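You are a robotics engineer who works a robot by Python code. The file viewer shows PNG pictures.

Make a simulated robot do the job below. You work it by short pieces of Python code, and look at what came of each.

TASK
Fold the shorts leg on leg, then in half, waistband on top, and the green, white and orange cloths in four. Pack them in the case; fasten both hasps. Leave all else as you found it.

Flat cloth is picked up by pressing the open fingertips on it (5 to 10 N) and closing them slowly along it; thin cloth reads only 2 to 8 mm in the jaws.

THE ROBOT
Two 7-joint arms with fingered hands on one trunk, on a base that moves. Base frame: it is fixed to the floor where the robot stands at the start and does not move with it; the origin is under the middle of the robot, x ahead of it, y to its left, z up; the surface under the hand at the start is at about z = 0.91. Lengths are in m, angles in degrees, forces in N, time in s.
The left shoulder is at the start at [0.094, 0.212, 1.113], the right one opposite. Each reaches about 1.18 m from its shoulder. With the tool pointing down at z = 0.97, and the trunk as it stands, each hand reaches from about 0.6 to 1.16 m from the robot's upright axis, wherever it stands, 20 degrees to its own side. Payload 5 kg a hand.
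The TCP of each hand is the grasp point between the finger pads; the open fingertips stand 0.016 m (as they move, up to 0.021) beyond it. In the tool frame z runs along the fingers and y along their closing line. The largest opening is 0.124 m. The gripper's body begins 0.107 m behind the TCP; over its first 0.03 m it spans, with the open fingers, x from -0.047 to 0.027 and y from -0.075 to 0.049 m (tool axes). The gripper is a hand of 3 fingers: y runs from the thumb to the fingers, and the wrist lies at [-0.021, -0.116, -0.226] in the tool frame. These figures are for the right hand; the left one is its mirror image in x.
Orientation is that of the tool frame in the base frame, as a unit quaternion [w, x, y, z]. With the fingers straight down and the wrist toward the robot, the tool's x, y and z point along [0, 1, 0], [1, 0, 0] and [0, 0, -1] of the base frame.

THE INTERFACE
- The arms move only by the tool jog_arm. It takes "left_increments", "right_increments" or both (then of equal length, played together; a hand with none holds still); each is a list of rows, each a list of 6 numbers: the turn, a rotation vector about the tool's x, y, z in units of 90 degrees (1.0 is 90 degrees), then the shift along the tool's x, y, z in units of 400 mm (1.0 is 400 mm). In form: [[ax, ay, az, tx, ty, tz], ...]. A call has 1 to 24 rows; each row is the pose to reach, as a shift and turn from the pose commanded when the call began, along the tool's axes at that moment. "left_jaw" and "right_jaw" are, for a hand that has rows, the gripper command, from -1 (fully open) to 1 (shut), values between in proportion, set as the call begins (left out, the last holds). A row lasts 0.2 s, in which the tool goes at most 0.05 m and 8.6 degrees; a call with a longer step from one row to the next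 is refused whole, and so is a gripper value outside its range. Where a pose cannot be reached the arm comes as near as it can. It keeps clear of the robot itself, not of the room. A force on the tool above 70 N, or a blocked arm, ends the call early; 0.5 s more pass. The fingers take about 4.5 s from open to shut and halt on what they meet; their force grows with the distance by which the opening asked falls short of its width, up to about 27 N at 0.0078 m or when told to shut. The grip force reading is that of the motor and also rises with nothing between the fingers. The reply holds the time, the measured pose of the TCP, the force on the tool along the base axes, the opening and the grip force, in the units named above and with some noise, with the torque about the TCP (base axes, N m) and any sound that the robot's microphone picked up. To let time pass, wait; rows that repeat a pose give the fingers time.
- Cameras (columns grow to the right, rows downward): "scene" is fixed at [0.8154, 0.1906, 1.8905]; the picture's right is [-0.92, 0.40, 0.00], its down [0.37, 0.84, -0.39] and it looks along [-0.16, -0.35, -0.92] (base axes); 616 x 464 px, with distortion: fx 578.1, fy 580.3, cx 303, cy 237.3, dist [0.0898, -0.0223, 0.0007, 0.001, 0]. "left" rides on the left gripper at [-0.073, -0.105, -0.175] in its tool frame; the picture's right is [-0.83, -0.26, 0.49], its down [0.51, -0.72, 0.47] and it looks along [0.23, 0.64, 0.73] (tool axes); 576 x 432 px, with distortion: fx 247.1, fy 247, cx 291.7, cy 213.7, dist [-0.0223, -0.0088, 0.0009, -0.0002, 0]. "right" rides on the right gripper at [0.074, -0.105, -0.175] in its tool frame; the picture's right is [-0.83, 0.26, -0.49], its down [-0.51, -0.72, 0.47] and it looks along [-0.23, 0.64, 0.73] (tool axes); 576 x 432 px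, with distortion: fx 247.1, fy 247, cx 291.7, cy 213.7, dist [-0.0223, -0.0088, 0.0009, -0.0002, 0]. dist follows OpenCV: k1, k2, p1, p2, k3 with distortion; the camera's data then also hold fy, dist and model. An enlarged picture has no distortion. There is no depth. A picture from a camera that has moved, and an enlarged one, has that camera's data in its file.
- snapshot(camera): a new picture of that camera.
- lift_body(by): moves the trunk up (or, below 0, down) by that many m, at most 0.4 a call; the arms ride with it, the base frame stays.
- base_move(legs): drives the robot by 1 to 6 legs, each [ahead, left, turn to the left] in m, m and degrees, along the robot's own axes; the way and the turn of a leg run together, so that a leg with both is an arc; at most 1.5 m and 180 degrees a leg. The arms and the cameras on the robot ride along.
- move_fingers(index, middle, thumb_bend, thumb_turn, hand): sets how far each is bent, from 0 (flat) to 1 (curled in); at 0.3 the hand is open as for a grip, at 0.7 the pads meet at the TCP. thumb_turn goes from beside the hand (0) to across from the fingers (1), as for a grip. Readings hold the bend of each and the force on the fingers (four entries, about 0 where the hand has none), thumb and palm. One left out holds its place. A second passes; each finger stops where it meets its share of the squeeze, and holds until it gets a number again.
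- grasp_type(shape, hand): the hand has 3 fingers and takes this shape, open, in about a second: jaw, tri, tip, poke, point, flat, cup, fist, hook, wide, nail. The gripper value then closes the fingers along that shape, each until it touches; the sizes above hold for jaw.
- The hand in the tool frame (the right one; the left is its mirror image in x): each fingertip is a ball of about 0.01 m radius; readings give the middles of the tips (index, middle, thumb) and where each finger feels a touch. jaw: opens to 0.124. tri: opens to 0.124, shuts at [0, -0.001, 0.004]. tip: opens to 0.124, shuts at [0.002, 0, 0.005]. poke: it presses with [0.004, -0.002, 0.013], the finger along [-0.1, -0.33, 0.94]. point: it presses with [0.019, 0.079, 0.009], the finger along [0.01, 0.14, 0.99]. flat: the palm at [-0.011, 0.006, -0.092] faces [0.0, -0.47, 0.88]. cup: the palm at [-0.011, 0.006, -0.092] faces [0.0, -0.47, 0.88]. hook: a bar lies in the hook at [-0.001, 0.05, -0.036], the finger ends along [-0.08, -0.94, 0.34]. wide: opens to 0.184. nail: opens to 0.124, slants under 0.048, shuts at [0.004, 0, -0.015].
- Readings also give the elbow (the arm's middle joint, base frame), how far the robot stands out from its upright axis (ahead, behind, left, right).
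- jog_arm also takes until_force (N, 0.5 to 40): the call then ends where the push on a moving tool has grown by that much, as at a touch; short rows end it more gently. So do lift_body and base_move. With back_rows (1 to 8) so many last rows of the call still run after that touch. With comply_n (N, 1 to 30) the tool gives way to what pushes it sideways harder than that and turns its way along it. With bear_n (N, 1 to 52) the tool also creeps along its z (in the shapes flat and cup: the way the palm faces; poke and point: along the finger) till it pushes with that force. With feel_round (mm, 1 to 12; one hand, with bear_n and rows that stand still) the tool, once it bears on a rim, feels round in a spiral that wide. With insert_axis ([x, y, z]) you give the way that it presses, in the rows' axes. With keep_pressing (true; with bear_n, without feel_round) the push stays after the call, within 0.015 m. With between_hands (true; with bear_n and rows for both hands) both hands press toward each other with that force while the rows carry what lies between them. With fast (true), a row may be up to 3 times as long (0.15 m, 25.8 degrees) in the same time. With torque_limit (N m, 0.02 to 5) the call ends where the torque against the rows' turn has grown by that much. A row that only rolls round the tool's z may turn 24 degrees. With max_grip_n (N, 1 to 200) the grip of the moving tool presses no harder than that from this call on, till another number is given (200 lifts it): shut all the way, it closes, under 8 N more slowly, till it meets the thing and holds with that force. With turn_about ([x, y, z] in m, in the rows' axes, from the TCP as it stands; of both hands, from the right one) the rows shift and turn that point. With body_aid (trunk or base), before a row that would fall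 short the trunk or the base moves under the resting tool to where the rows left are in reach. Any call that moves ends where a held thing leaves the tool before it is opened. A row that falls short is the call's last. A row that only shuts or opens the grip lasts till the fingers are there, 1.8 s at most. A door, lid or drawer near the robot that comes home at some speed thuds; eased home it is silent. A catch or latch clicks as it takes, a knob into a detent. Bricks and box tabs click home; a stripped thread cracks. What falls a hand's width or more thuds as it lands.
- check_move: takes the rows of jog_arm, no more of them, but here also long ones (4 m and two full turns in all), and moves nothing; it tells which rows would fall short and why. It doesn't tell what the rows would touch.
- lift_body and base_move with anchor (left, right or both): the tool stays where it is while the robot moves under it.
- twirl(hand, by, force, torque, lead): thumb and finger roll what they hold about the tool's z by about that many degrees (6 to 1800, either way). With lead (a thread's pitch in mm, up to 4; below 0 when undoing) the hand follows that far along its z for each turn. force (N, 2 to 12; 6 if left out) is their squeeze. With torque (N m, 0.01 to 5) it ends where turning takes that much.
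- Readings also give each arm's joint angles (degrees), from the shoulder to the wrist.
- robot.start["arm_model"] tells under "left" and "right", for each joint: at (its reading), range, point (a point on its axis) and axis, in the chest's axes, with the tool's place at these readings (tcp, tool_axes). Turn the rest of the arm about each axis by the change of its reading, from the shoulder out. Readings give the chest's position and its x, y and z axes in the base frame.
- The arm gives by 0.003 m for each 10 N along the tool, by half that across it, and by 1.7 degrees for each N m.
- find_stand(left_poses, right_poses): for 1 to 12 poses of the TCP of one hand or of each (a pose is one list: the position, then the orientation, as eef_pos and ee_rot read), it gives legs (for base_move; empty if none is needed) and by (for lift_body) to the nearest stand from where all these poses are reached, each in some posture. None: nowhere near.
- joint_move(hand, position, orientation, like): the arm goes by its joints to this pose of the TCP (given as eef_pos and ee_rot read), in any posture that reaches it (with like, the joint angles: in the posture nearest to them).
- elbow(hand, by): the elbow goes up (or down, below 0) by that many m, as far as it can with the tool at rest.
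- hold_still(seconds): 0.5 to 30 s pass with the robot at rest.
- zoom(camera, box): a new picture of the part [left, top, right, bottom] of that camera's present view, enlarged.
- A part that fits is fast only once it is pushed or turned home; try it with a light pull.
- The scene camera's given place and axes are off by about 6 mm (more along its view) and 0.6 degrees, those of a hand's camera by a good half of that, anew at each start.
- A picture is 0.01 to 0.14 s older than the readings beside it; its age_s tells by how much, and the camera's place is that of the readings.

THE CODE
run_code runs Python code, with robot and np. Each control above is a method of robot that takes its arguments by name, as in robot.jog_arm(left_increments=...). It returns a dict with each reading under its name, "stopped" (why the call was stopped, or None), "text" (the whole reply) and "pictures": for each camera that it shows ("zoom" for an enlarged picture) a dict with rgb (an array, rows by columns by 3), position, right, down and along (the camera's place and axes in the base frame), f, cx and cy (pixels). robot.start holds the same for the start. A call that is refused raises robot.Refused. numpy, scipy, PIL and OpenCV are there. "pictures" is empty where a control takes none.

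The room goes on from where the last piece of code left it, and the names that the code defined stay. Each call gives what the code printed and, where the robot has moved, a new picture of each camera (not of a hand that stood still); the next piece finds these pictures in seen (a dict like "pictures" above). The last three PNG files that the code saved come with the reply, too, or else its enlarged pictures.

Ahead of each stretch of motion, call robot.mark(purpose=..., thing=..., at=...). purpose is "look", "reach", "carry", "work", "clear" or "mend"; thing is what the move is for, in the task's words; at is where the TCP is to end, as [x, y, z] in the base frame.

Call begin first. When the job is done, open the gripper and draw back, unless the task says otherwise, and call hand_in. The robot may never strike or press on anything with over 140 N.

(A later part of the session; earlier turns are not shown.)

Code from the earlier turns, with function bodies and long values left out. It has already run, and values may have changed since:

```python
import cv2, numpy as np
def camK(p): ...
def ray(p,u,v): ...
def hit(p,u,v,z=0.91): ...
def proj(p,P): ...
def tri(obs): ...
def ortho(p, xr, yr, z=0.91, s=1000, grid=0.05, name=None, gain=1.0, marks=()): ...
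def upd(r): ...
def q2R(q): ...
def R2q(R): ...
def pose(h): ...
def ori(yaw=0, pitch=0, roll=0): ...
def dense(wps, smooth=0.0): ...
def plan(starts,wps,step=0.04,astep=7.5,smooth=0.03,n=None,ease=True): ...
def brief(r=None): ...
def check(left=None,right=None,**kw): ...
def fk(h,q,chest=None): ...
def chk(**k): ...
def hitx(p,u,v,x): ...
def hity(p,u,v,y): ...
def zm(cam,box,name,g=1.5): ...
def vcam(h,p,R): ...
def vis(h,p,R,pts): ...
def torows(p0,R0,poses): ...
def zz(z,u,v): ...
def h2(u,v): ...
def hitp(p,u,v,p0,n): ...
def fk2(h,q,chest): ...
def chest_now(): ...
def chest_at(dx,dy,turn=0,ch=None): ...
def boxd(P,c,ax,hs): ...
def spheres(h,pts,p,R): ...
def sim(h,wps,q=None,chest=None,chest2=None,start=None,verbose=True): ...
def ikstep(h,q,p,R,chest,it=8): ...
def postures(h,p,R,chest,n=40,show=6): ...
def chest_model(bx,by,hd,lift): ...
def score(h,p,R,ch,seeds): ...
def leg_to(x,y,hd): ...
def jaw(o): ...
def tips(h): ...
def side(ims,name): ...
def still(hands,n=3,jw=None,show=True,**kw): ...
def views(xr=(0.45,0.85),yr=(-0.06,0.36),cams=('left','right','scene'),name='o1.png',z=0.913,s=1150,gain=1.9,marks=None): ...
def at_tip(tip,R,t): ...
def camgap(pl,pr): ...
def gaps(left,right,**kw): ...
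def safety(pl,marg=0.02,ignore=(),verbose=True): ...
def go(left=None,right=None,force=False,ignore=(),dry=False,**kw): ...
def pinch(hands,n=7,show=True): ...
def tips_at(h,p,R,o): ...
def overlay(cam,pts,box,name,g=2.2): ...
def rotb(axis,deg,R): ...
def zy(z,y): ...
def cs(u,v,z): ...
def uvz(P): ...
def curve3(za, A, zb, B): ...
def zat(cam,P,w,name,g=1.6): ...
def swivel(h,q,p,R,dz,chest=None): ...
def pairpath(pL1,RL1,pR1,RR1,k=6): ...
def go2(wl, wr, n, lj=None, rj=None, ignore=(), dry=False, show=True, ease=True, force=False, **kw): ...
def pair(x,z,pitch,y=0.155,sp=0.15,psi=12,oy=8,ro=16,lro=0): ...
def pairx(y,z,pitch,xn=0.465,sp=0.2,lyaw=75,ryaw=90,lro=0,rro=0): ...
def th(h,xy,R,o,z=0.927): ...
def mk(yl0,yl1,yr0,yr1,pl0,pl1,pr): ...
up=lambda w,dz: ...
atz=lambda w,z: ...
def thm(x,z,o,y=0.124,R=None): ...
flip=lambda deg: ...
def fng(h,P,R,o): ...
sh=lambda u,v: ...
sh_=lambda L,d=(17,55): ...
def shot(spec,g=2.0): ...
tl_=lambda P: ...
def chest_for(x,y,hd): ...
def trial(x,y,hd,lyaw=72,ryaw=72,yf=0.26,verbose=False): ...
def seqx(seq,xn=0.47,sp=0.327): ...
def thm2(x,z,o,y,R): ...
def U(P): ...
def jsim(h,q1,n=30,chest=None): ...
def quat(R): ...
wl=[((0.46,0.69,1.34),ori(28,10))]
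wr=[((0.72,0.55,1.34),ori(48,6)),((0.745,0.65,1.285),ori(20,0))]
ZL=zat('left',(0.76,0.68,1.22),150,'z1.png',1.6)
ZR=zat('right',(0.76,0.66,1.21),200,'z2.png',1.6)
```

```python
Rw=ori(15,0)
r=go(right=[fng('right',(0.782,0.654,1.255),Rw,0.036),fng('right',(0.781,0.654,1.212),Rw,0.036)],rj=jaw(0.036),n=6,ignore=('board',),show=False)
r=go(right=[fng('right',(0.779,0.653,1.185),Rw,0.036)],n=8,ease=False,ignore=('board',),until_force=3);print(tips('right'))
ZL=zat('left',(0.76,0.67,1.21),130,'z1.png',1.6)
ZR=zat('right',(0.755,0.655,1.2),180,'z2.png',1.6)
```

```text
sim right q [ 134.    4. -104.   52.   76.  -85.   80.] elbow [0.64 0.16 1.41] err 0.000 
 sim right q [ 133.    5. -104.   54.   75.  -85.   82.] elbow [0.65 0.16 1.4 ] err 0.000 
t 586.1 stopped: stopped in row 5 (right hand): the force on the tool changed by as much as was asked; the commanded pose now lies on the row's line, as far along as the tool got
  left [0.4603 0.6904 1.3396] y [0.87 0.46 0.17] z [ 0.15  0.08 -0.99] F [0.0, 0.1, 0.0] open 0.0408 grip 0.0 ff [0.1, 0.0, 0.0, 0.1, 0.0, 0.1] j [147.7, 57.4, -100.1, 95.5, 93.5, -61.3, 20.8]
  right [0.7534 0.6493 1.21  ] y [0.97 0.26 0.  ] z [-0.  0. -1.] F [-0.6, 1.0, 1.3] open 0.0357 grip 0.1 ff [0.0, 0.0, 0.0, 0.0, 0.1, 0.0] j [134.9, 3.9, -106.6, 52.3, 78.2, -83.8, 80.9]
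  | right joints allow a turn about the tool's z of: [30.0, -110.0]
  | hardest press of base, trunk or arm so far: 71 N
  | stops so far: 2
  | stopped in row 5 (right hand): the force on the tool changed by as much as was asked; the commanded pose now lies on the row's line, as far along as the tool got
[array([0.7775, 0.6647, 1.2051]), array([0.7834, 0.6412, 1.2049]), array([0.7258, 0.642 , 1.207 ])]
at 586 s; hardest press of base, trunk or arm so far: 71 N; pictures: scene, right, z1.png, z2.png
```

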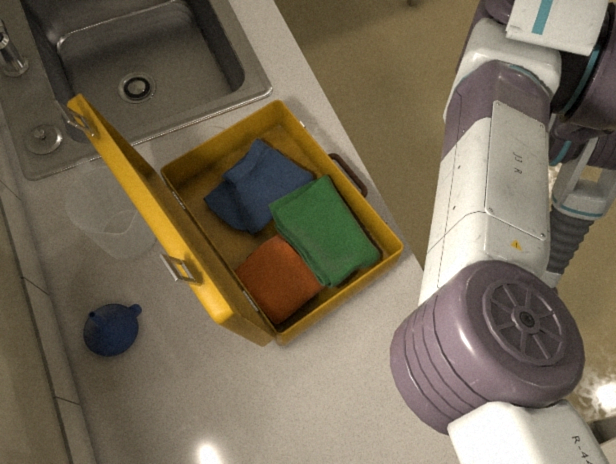

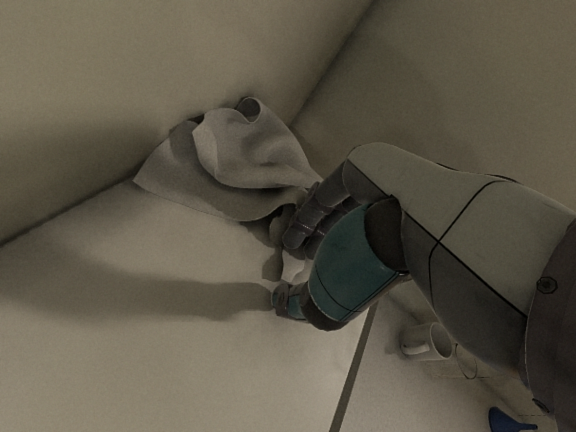

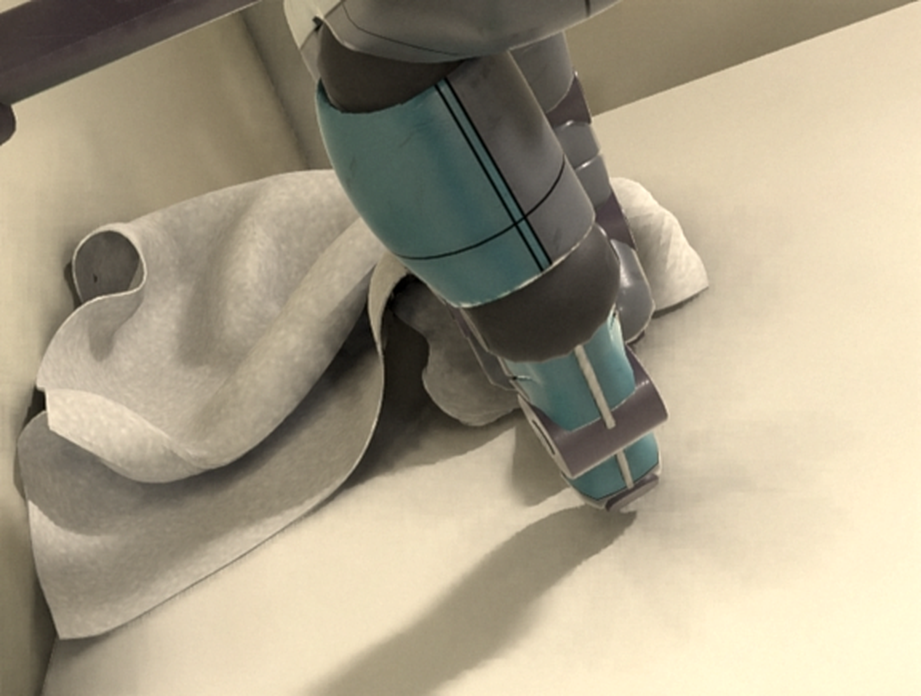

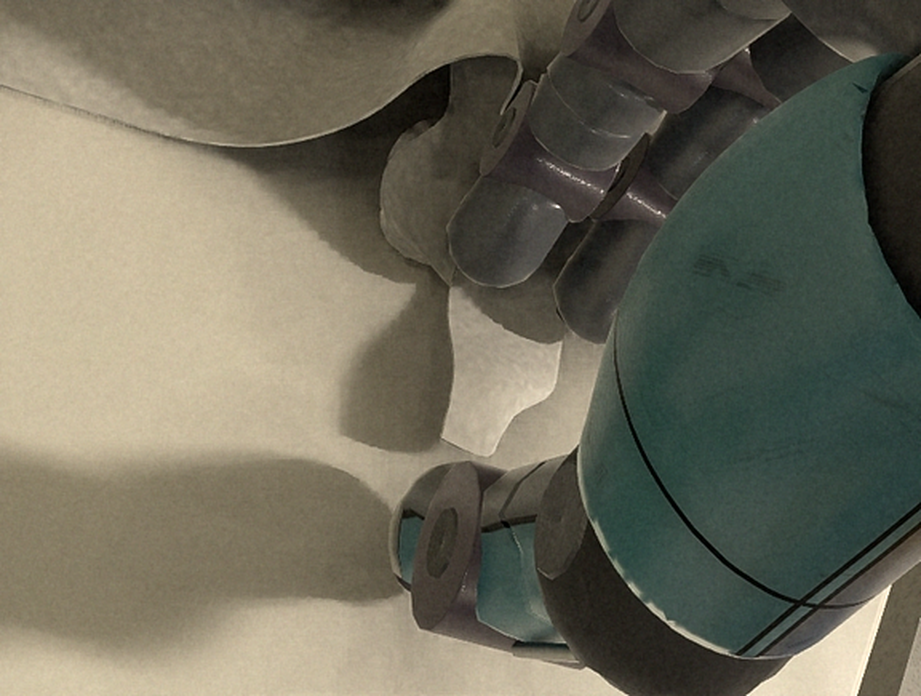

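```python
print([hit(*zz(ZR,u,v),1.20).round(3) for u,v in [(443,438),(490,455),(555,385),(450,290)]])
Rw2=ori(15,15)
F=np.mean(tips('right')[:2],axis=0)
r=go(right=[fng('right',(F[0],F[1],1.2045),Rw2,0.036)],n=4,ignore=('board',));print(tips('right'))
ZL=zat('left',(0.76,0.67,1.21),130,'z1.png',1.6)
ZR=zat('right',(0.755,0.655,1.2),180,'z2.png',2.0)
```

```text
[array([0.739, 0.65 , 1.2  ]), array([0.742, 0.641, 1.2  ]), array([0.762, 0.638, 1.2  ]), array([0.762, 0.664, 1.2  ])]
 sim right q [ 136.    5. -111.   64.   65.  -83.   93.] elbow [0.65 0.15 1.42] err 0.000 
t 587.5 stopped: None
  left [0.4578 0.6879 1.3409] y [0.87 0.46 0.17] z [ 0.15  0.08 -0.99] F [-0.1, -0.1, 0.2] open 0.0408 grip 0.1 ff [0.1, 0.1, 0.0, 0.1, 0.0, 0.0] j [147.6, 57.4, -100.2, 95.5, 93.4, -61.3, 20.9]
  right [0.7461 0.6479 1.2138] y [0.94 0.25 0.25] z [ 0.24  0.07 -0.97] F [-4.9, -0.5, 21.0] open 0.0357 grip 0.1 ff [0.0, 0.0, 0.0, 0.0, 21.9, 0.0] j [137.4, 4.7, -111.6, 63.5, 67.1, -82.7, 92.7]
  | right joints allow a turn about the tool's z of: [50.0, -130.0]
  | hardest press of base, trunk or arm so far: 71 N
  | stops so far: 2
[array([0.7711, 0.6648, 1.2165]), array([0.777 , 0.6395, 1.2172]), array([0.7223, 0.6417, 1.2041])]
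at 587 s; hardest press of base, trunk or arm so far: 71 N; pictures: scene, right, z1.png, z2.png
```

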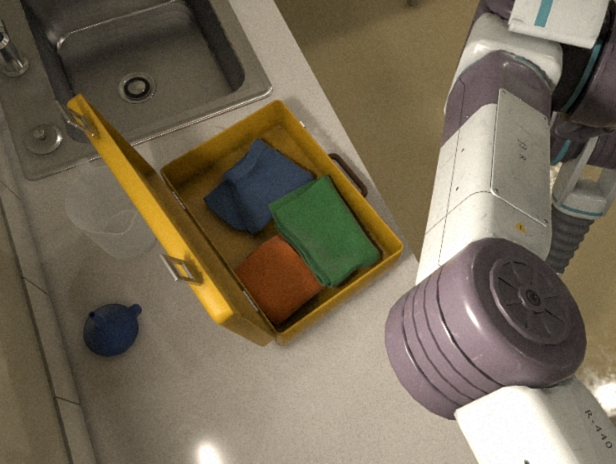

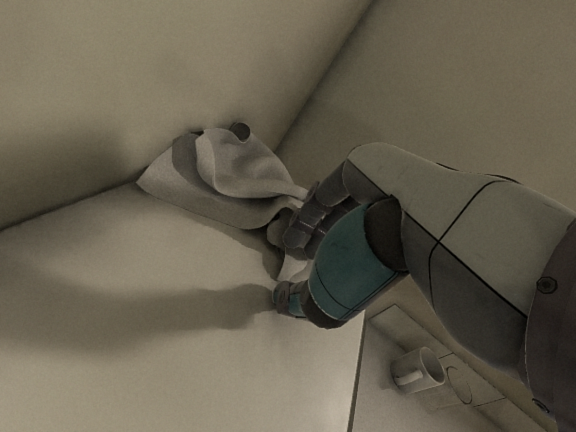

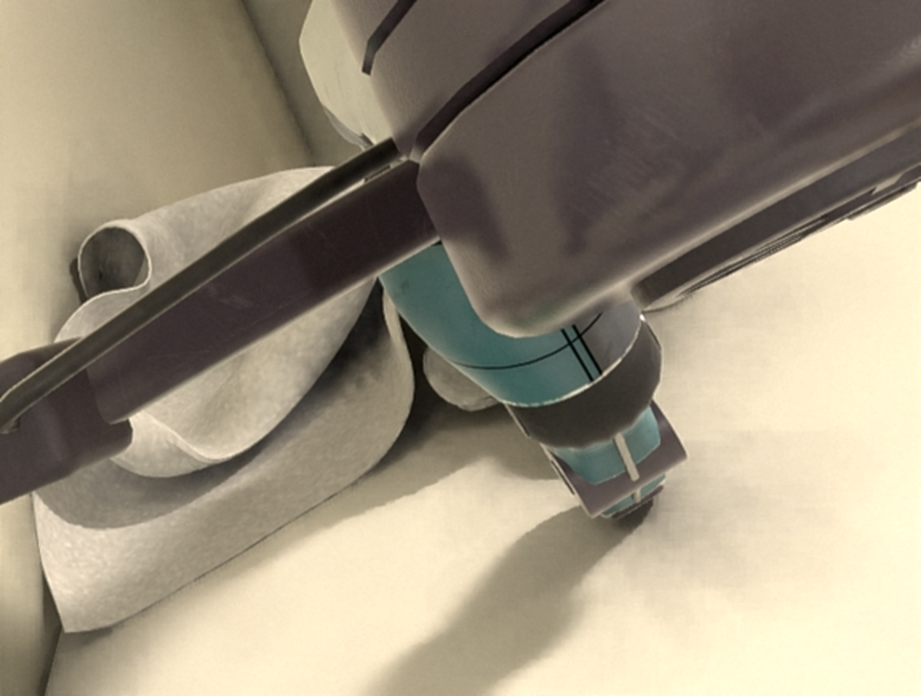

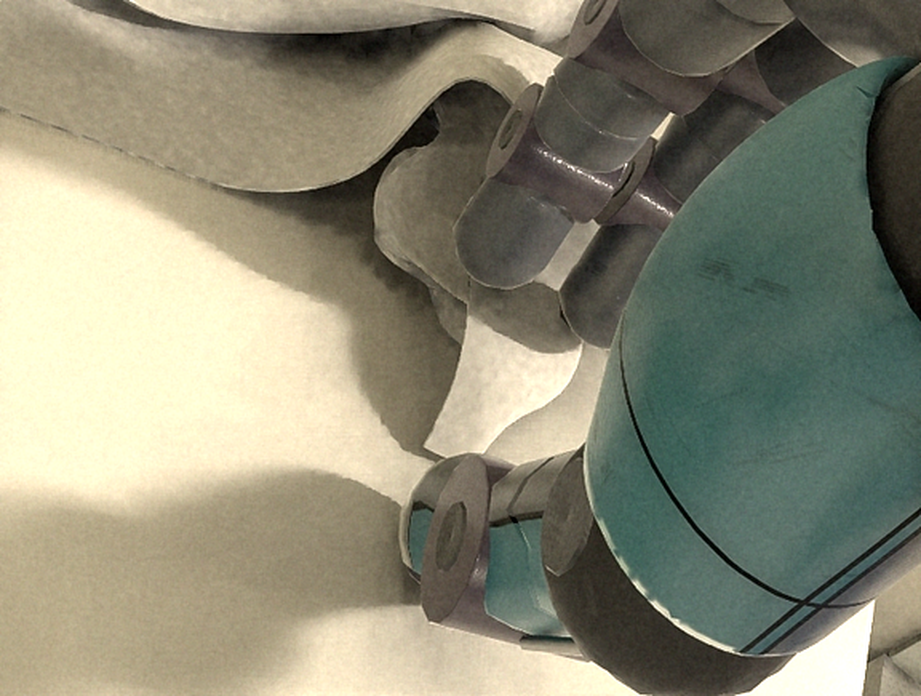

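```python
r=go(right=[fng('right',(0.780,0.653,1.2075),ori(15,2),0.036)],n=3,ignore=('board',));print(tips('right'))
r=pinch(['right'],n=5)
ZL=zat('left',(0.76,0.67,1.21),130,'z1.png',1.6)
ZR=zat('right',(0.755,0.655,1.2),180,'z2.png',2.0)
```

```text
sim right q [ 134.    4. -105.   53.   75.  -84.   82.] elbow [0.64 0.15 1.41] err 0.000 
t 588.6 stopped: None
  left [0.4592 0.6889 1.3407] y [0.87 0.46 0.17] z [ 0.15  0.08 -0.99] F [-0.3, 0.1, 0.1] open 0.0408 grip 0.1 ff [0.0, 0.0, 0.0, 0.0, 0.0, 0.0] j [147.7, 57.4, -100.2, 95.5, 93.4, -61.3, 20.9]
  right [0.7561 0.649  1.2087] y [0.97 0.26 0.03] z [ 0.03  0.01 -1.  ] F [0.4, 2.4, 16.3] open 0.0369 grip 0.0 ff [0.0, 0.1, 0.0, 0.0, 12.8, 0.0] j [134.9, 3.9, -107.4, 53.0, 77.0, -83.2, 81.6]
  | right joints allow a turn about the tool's z of: [30.0, -110.0]
  | hardest press of base, trunk or arm so far: 71 N
  | stops so far: 2
[array([0.781 , 0.6658, 1.205 ]), array([0.7869, 0.6399, 1.2059]), array([0.7253, 0.6424, 1.2035])]
 pinch right ([0.7558, 0.6504, 1.2088], [-1.9, 0.7, 3.9]) -> [0.7563, 0.6505, 1.2086] [-0.3, 1.5, 5.2] open 0.0 grip 27.0
at 593 s; hardest press of base, trunk or arm so far: 71 N; pictures: scene, right, z1.png, z2.png
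```

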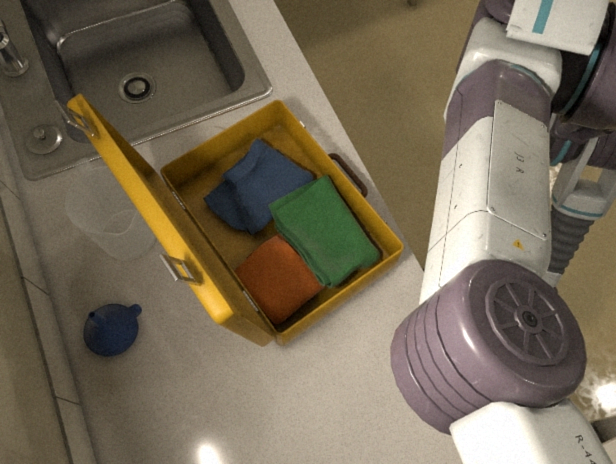

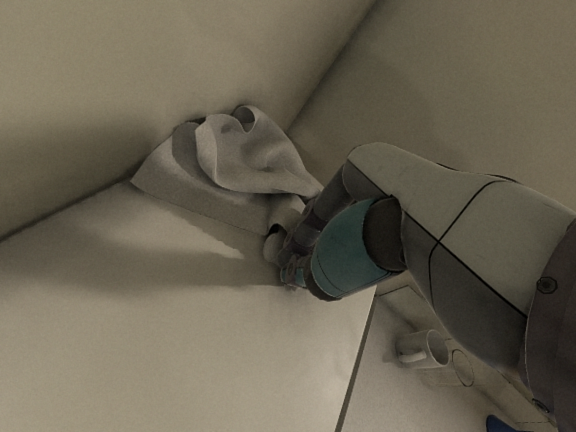

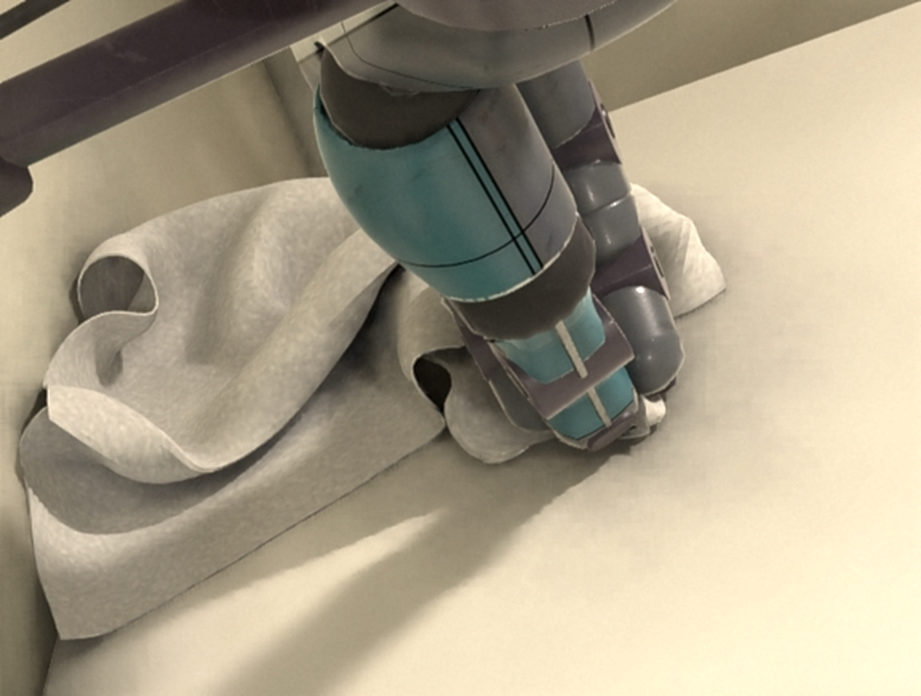

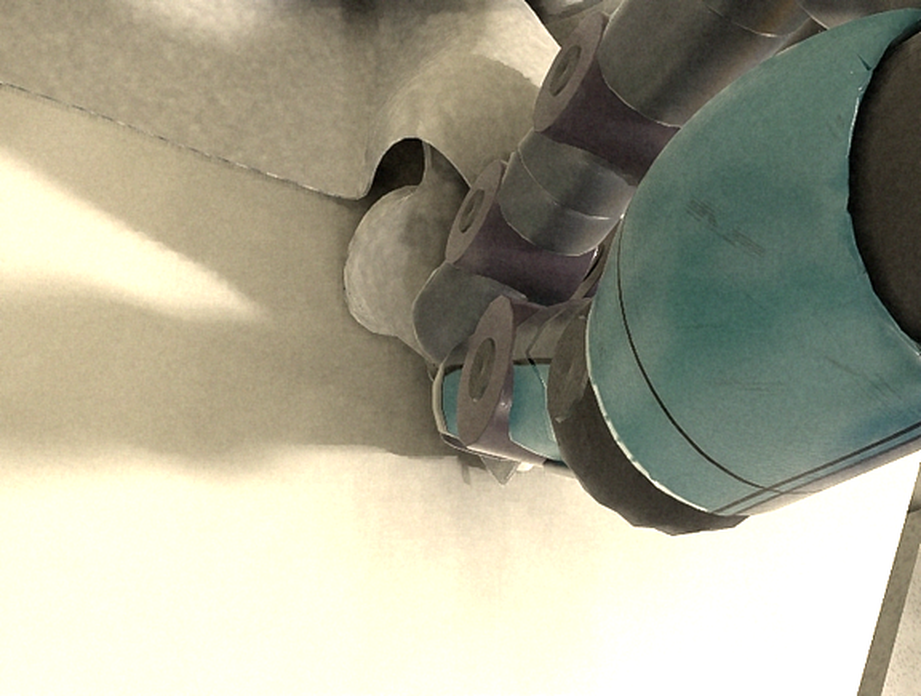

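```python
robot.mark(purpose='carry',thing='white cloth',at=[0.79,0.62,1.275])
r=go(right=[((0.756,0.648,1.24),ori(18,2)),((0.785,0.625,1.275),ori(38,6))],step=0.025,ignore=('board',))
ZL=zat('left',(0.77,0.67,1.22),150,'z1.png',1.6)
ZR=zat('right',(0.76,0.68,1.22),260,'z2.png',2.0)
```

```text
sim right q [ 137.   15. -101.   64.   74.  -73.   62.] elbow [0.7  0.08 1.44] err 0.000 
t 594.1 stopped: None
  left [0.46   0.6903 1.34  ] y [0.87 0.46 0.17] z [ 0.15  0.08 -0.99] F [-0.4, 0.1, 0.0] open 0.0408 grip 0.0 ff [0.0, 0.0, 0.1, 0.1, 0.1, 0.0] j [147.6, 57.4, -100.2, 95.5, 93.4, -61.3, 20.9]
  right [0.7854 0.6252 1.2723] y [0.78 0.61 0.1 ] z [ 0.08  0.06 -0.99] F [-0.3, 1.0, -0.6] open 0.0 grip 3.0 ff [0.0, 0.0, 0.1, 0.0, 0.0, 0.1] j [138.3, 14.6, -103.4, 63.8, 75.9, -71.6, 62.4]
  | right joints allow a turn about the tool's z of: [60.0, -90.0]
  | hardest press of base, trunk or arm so far: 71 N
  | stops so far: 2
at 595 s; hardest press of base, trunk or arm so far: 71 N; pictures: scene, right, z1.png, z2.png
```

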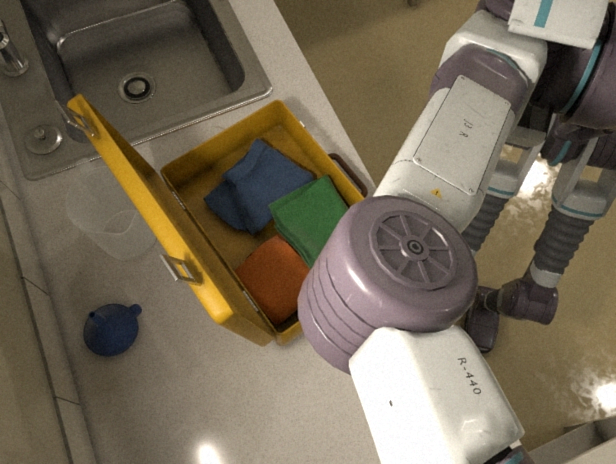

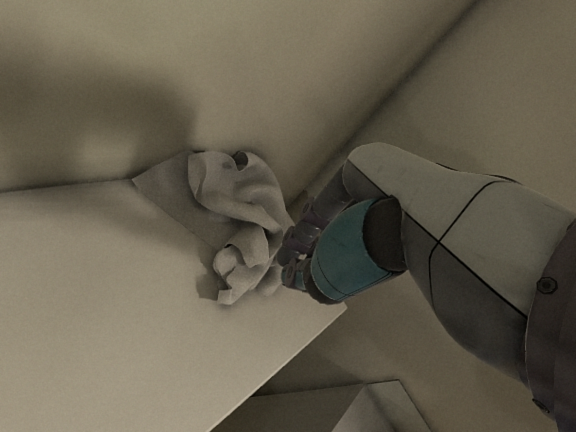

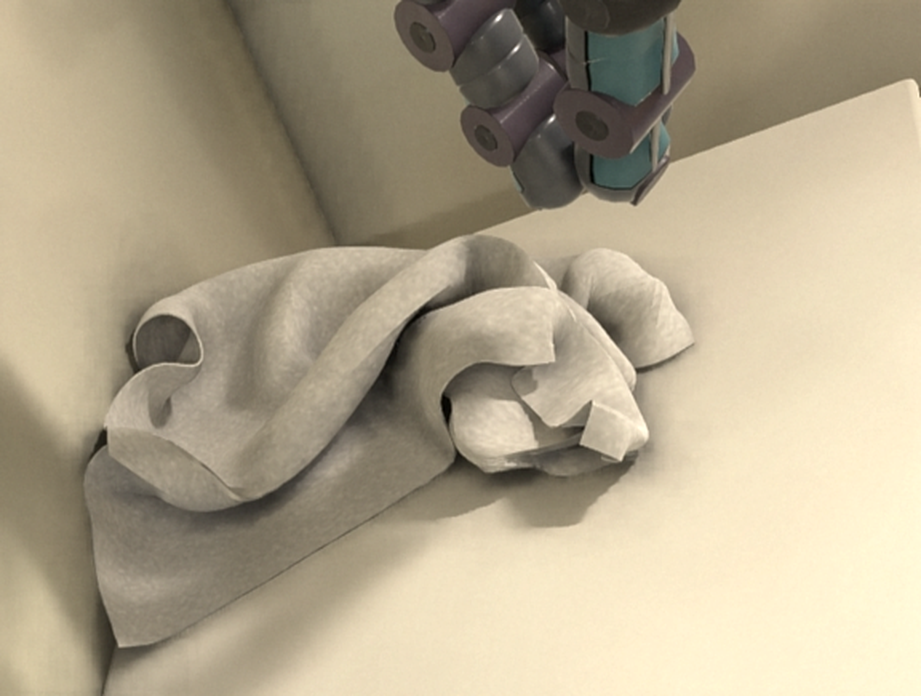

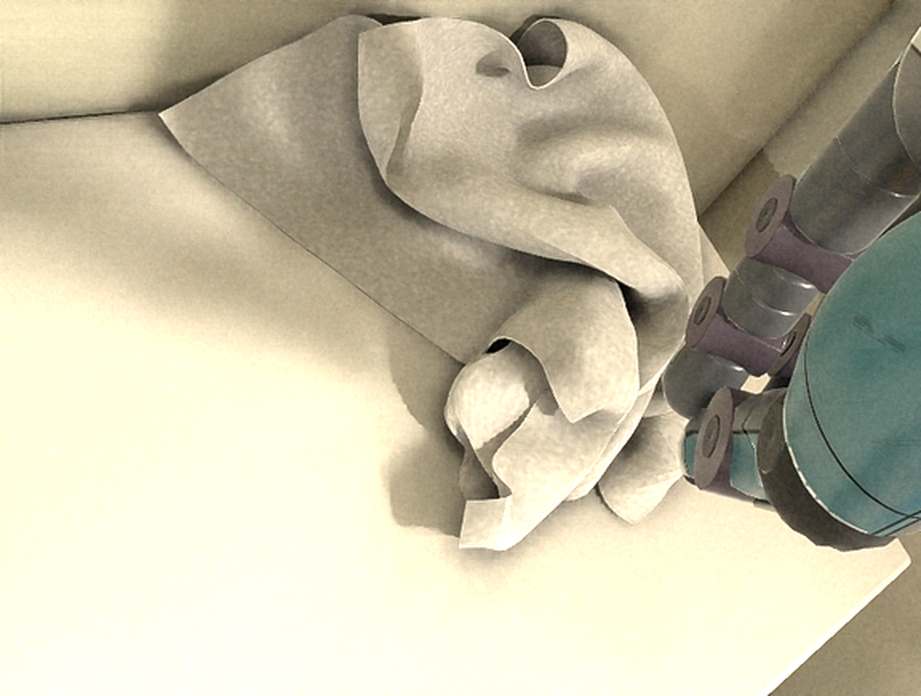

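```python
for n_,(a,b) in dict(tip=((580,444),(459,546)),p2=((593,400),(467,501)),p3=((620,461),(505,550)),p4=((513,380),(494,460)),p5=((553,361),(574,421)),p6=((548,424),(509,493)),p7=((453,457),(463,362)),C2=((119,645),(160,117)),roll=((693,343),(633,523))).items():
    P,e=tri([zz(ZL,*a),zz(ZR,*b)]);print(n_,P.round(3),np.round(e,4))
ZL=zat('left',(0.755,0.65,1.2),70,'z1.png',1.6)
ZR=zat('right',(0.757,0.655,1.205),110,'z2.png',1.6)
```

```text
tip [0.739 0.637 1.201] [0.0022 0.0022]
p2 [0.742 0.637 1.213] [0.005 0.005]
p3 [0.764 0.633 1.171] [0.0025 0.0025]
p4 [0.748 0.65  1.223] [0.002 0.002]
p5 [0.795 0.652 1.19 ] [0.002 0.002]
p6 [0.762 0.646 1.194] [0.004 0.004]
p7 [0.776 0.686 1.181] [0.0026 0.0026]
C2 [0.722 0.797 1.184] [0.0012 0.0012]
roll [0.809 0.615 1.171] [0.0022 0.0022]
at 597 s; hardest press of base, trunk or arm so far: 71 N; pictures: z1.png, z2.png
```

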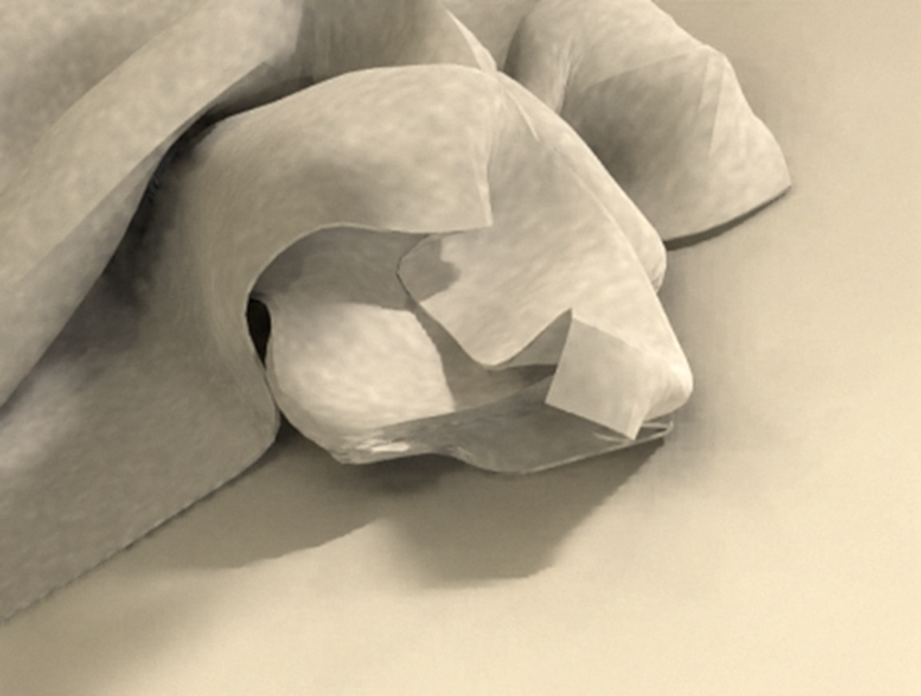

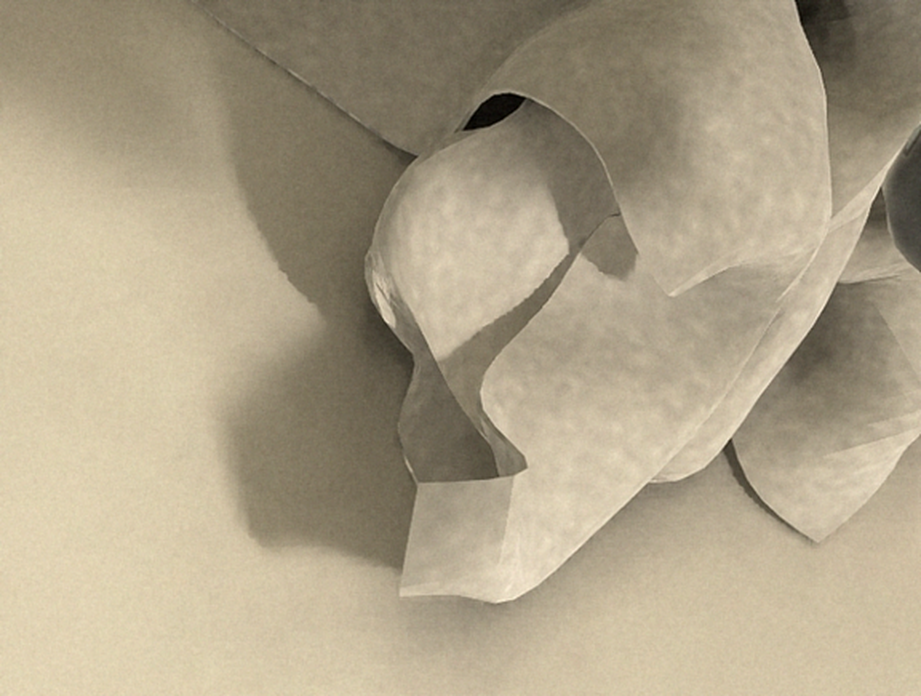

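```python
ZRa=ZR
robot.mark(purpose='mend',thing='white cloth',at=[0.748,0.643,1.212])
r=go(right=[((0.746,0.644,1.255),ori(15,0))],rj=jaw(0.04),n=7,ignore=('board',))
ZR=zat('right',(0.75,0.645,1.21),130,'z2.png',1.8)
ZL=zat('left',(0.755,0.65,1.21),90,'z1.png',1.6)
print(tips('right'))
```

```text
sim right q [ 136.    4. -102.   51.   76.  -88.   78.] elbow [0.64 0.15 1.43] err 0.000 
t 598.6 stopped: None
  left [0.4604 0.69   1.3401] y [0.87 0.46 0.17] z [ 0.15  0.08 -0.99] F [-0.4, 0.0, 0.1] open 0.0408 grip 0.1 ff [0.0, 0.1, 0.0, 0.0, 0.0, 0.0] j [147.7, 57.4, -100.1, 95.5, 93.4, -61.3, 20.9]
  right [0.7465 0.6437 1.255 ] y [0.97 0.26 0.  ] z [ 0.  0. -1.] F [0.0, 0.4, -1.0] open 0.0399 grip 0.0 ff [0.1, 0.0, 0.0, 0.0, 0.0, 0.0] j [137.3, 3.5, -104.9, 51.2, 79.2, -86.4, 78.8]
  | right joints allow a turn about the tool's z of: [30.0, -110.0]
  | hardest press of base, trunk or arm so far: 71 N
  | stops so far: 2
[array([0.7727, 0.6593, 1.2499]), array([0.779 , 0.6371, 1.2501]), array([0.716 , 0.6364, 1.251 ])]
at 599 s; hardest press of base, trunk or arm so far: 71 N; pictures: scene, right, z2.png, z1.png
```

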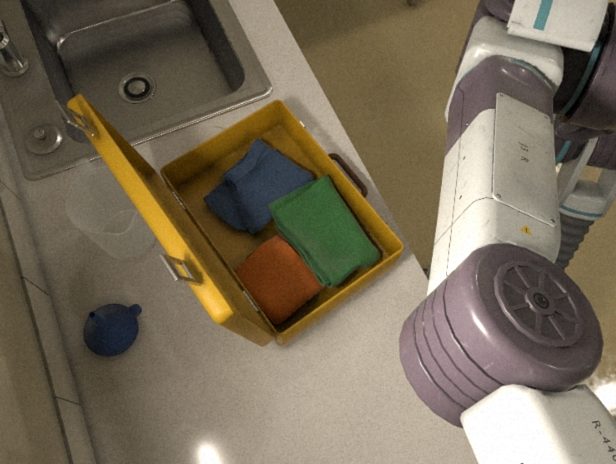

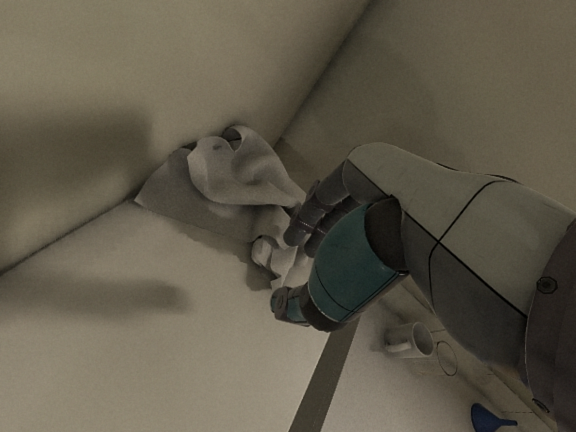

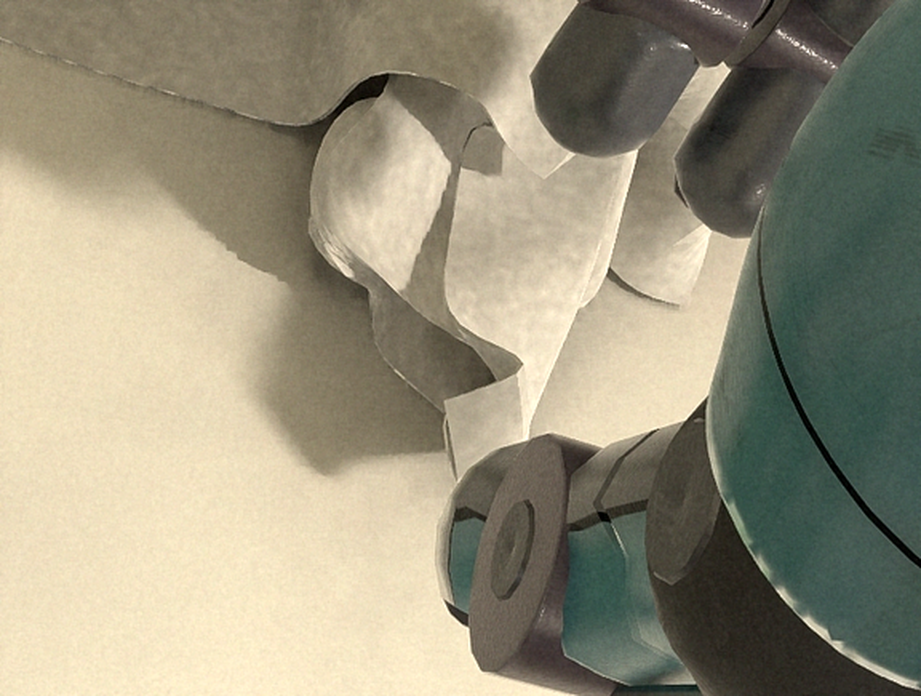

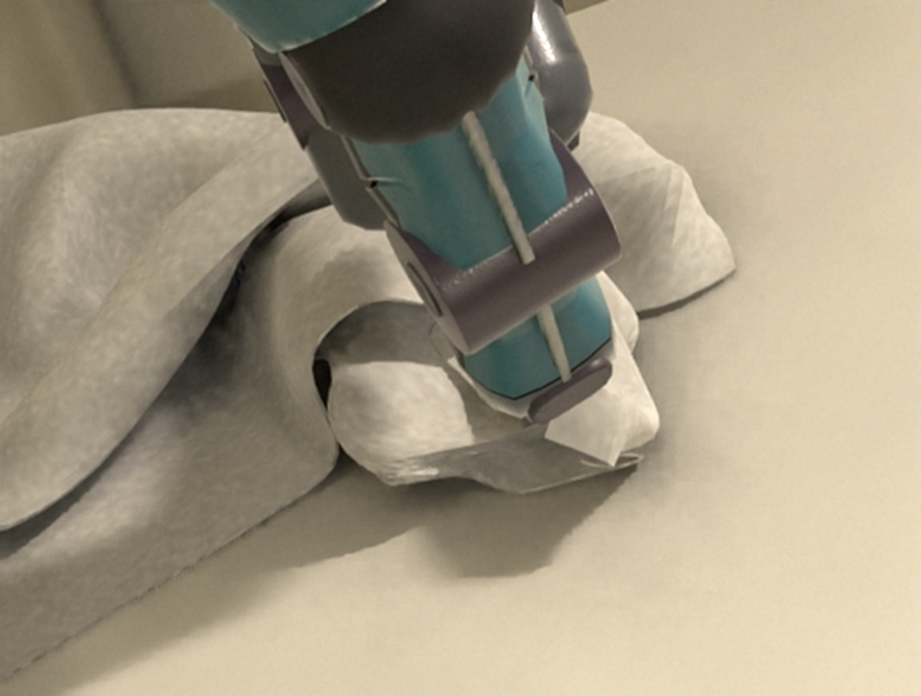

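```python
for n_,(a,b) in dict(A=((418,483),(445,400)),B=((526,467),(522,363)),kink=((671,295),(543,178)),roll=((818,541),(680,305)),valley=((483,395),(446,300)),e=((415,156),(300,125))).items():
    P,e=tri([zz(ZRa,*a),zz(ZR,*b)]);print(n_,P.round(3),np.round(e,4))
print('D',hit(*zz(ZRa,402,595),1.205).round(3),hit(*zz(ZRa,505,600),1.2).round(3))
```

```text
A [0.744 0.643 1.208] [0.0002 0.0002]
B [0.753 0.638 1.214] [0.0002 0.0002]
kink [0.784 0.651 1.207] [0.0004 0.0004]
roll [0.797 0.616 1.189] [0.0005 0.0005]
valley [0.759 0.65  1.201] [0.0003 0.0003]
e [0.769 0.684 1.194] [0.0001 0.0001]
D [0.738 0.633 1.205] [0.75  0.628 1.2  ]
at 599 s; hardest press of base, trunk or arm so far: 71 N; pictures: none, as the robot has not moved
```

```python
Rw=ori(12,0)
r=go(right=[fng('right',(0.783,0.643,1.24),Rw,0.042),fng('right',(0.783,0.643,1.207),Rw,0.042)],rj=jaw(0.042),n=5,ignore=('board',));print(tips('right'))
ZR=zat('right',(0.75,0.645,1.2),150,'z2.png',1.8)
r=pinch(['right'],n=6)
p,R=pose('right')
r=go(right=[(p+[0,0,0.03],Rw)],n=5,ignore=('board',))
ZL=zat('left',(0.755,0.65,1.21),90,'z1.png',1.6)
ZR=zat('right',(0.755,0.645,1.22),150,'z3.png',1.8)
```

```text
sim right q [ 134.    5. -104.   54.   76.  -87.   84.] elbow [0.65 0.15 1.41] err 0.000 
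t 600.0 stopped: None
  left [0.4601 0.69   1.3399] y [0.87 0.46 0.17] z [ 0.15  0.08 -0.99] F [-0.4, 0.2, 0.0] open 0.0408 grip 0.1 ff [0.1, 0.0, 0.0, 0.0, 0.0, 0.0] j [147.6, 57.4, -100.2, 95.5, 93.4, -61.3, 20.9]
  right [0.7511 0.6404 1.2116] y [0.98 0.2  0.  ] z [ 0.  0. -1.] F [-0.5, 0.9, -0.6] open 0.0411 grip 0.1 ff [0.1, 0.0, 0.0, 0.1, 0.0, 0.0] j [135.4, 4.2, -106.9, 53.6, 78.4, -85.9, 84.0]
  | right joints allow a turn about the tool's z of: [30.0, -120.0]
  | hardest press of base, trunk or arm so far: 71 N
  | stops so far: 2
[array([0.7791, 0.6548, 1.207 ]), array([0.7847, 0.6313, 1.2063]), array([0.7206, 0.6337, 1.2075])]
 pinch right ([0.7509, 0.6406, 1.2086], [-0.7, 1.9, 4.8]) -> [0.7504, 0.6403, 1.2093] [-1.2, 2.3, 6.1] open 0.0 grip 27.0
 sim right q [ 136.    4. -104.   51.   77.  -88.   82.] elbow [0.64 0.15 1.42] err 0.000 
t 605.7 stopped: None
  left [0.4605 0.6904 1.3397] y [0.87 0.46 0.17] z [ 0.15  0.08 -0.99] F [-0.2, 0.3, 0.1] open 0.0408 grip 0.0 ff [0.0, 0.0, 0.0, 0.0, 0.1, 0.0] j [147.7, 57.4, -100.2, 95.5, 93.4, -61.3, 20.9]
  right [0.7518 0.6412 1.2341] y [0.98 0.2  0.  ] z [ 0.  0. -1.] F [-0.2, 0.8, -1.1] open 0.0 grip 27.0 ff [0.0, 0.0, 0.0, 0.0, 0.0, 0.1] j [136.0, 3.6, -105.5, 51.7, 78.3, -87.2, 82.1]
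  | right joints allow a turn about the tool's z of: [30.0, -110.0]
  | hardest press of base, trunk or arm so far: 71 N
  | stops so far: 2
at 606 s; hardest press of base, trunk or arm so far: 71 N; pictures: scene, right, z2.png, z1.png, z3.png
```

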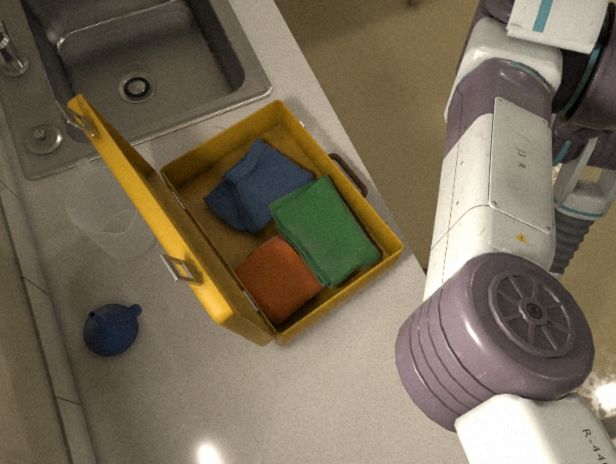

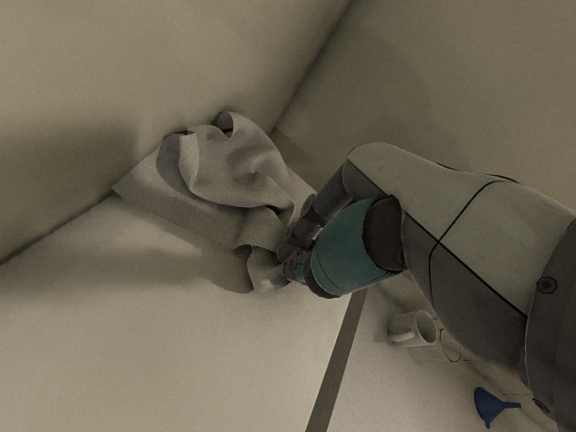

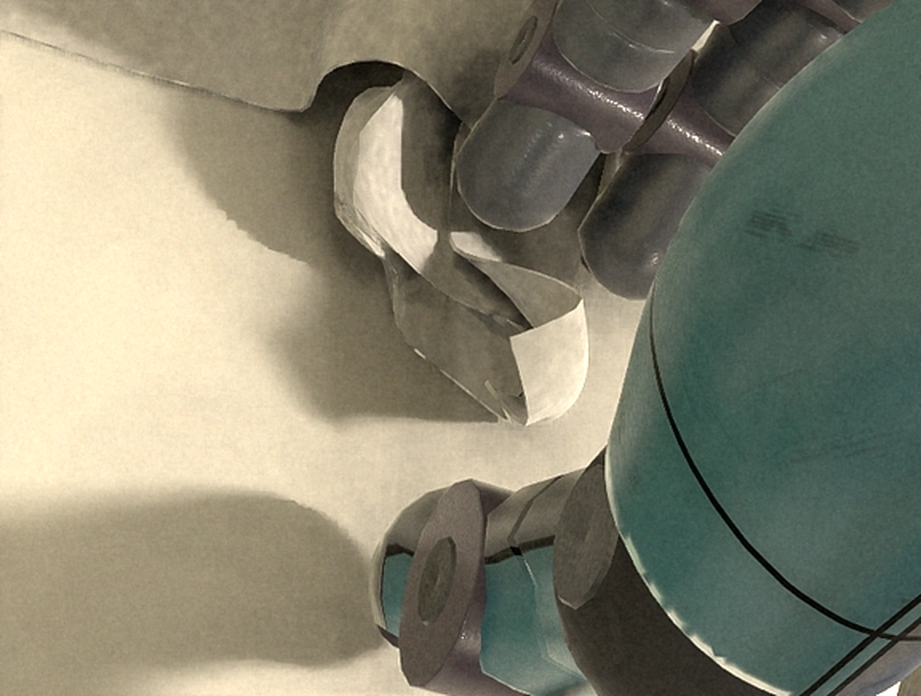

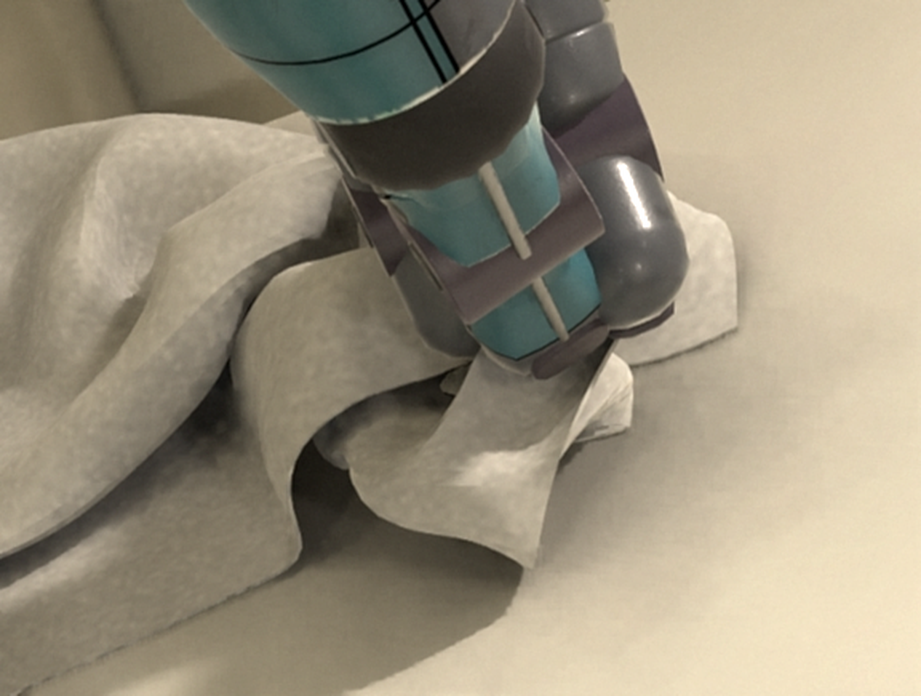

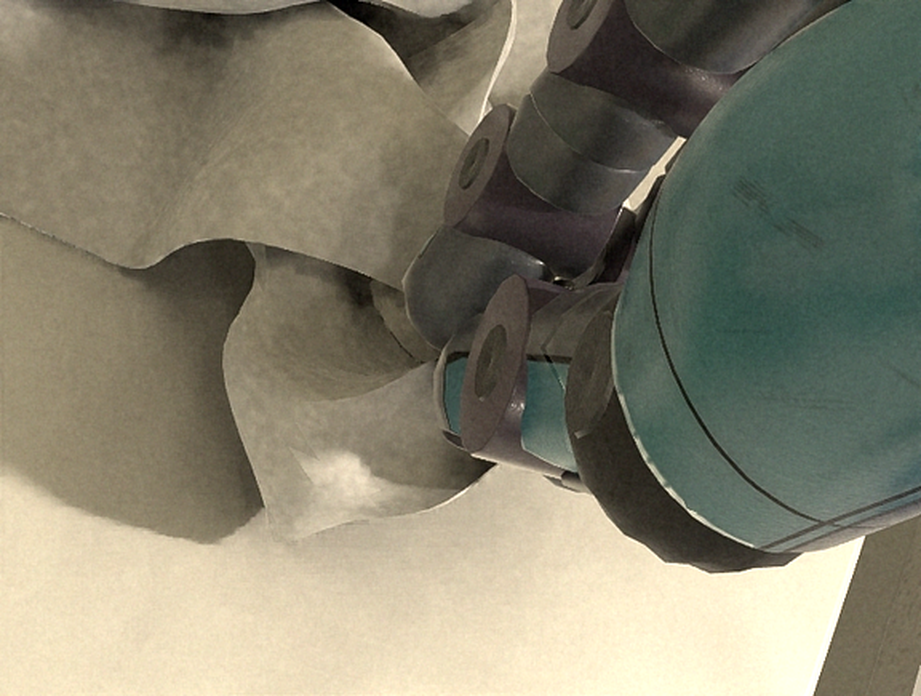

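```python
robot.mark(purpose='carry',thing='white cloth',at=[0.81,0.62,1.32])
r=go(right=[((0.765,0.635,1.275),ori(25,3)),((0.81,0.615,1.32),ori(55,8))],step=0.02,ignore=('board',))
ZL=zat('left',(0.77,0.69,1.25),170,'z1.png',1.6)
ZR=zat('right',(0.76,0.70,1.23),280,'z3.png',1.8)
```

```text
sim right q [136.  20. -94.  63.  78. -66.  40.] elbow [0.73 0.05 1.43] err 0.000 
t 607.8 stopped: None
  left [0.4607 0.6902 1.3395] y [0.87 0.46 0.17] z [ 0.15  0.08 -0.99] F [-0.3, 0.2, 0.1] open 0.0408 grip 0.1 ff [0.0, 0.0, 0.0, 0.1, 0.1, 0.0] j [147.6, 57.4, -100.2, 95.5, 93.4, -61.3, 20.9]
  right [0.8105 0.6153 1.3202] y [0.57 0.81 0.14] z [ 0.08  0.11 -0.99] F [-0.6, 0.9, -0.7] open 0.0 grip 26.9 ff [0.1, 0.0, 0.0, 0.0, 0.0, 0.0] j [137.9, 19.6, -97.5, 62.7, 81.2, -64.3, 40.5]
  | right joints allow a turn about the tool's z of: [80.0, -70.0]
  | hardest press of base, trunk or arm so far: 71 N
  | stops so far: 2
at 608 s; hardest press of base, trunk or arm so far: 71 N; pictures: scene, right, z1.png, z3.png
```

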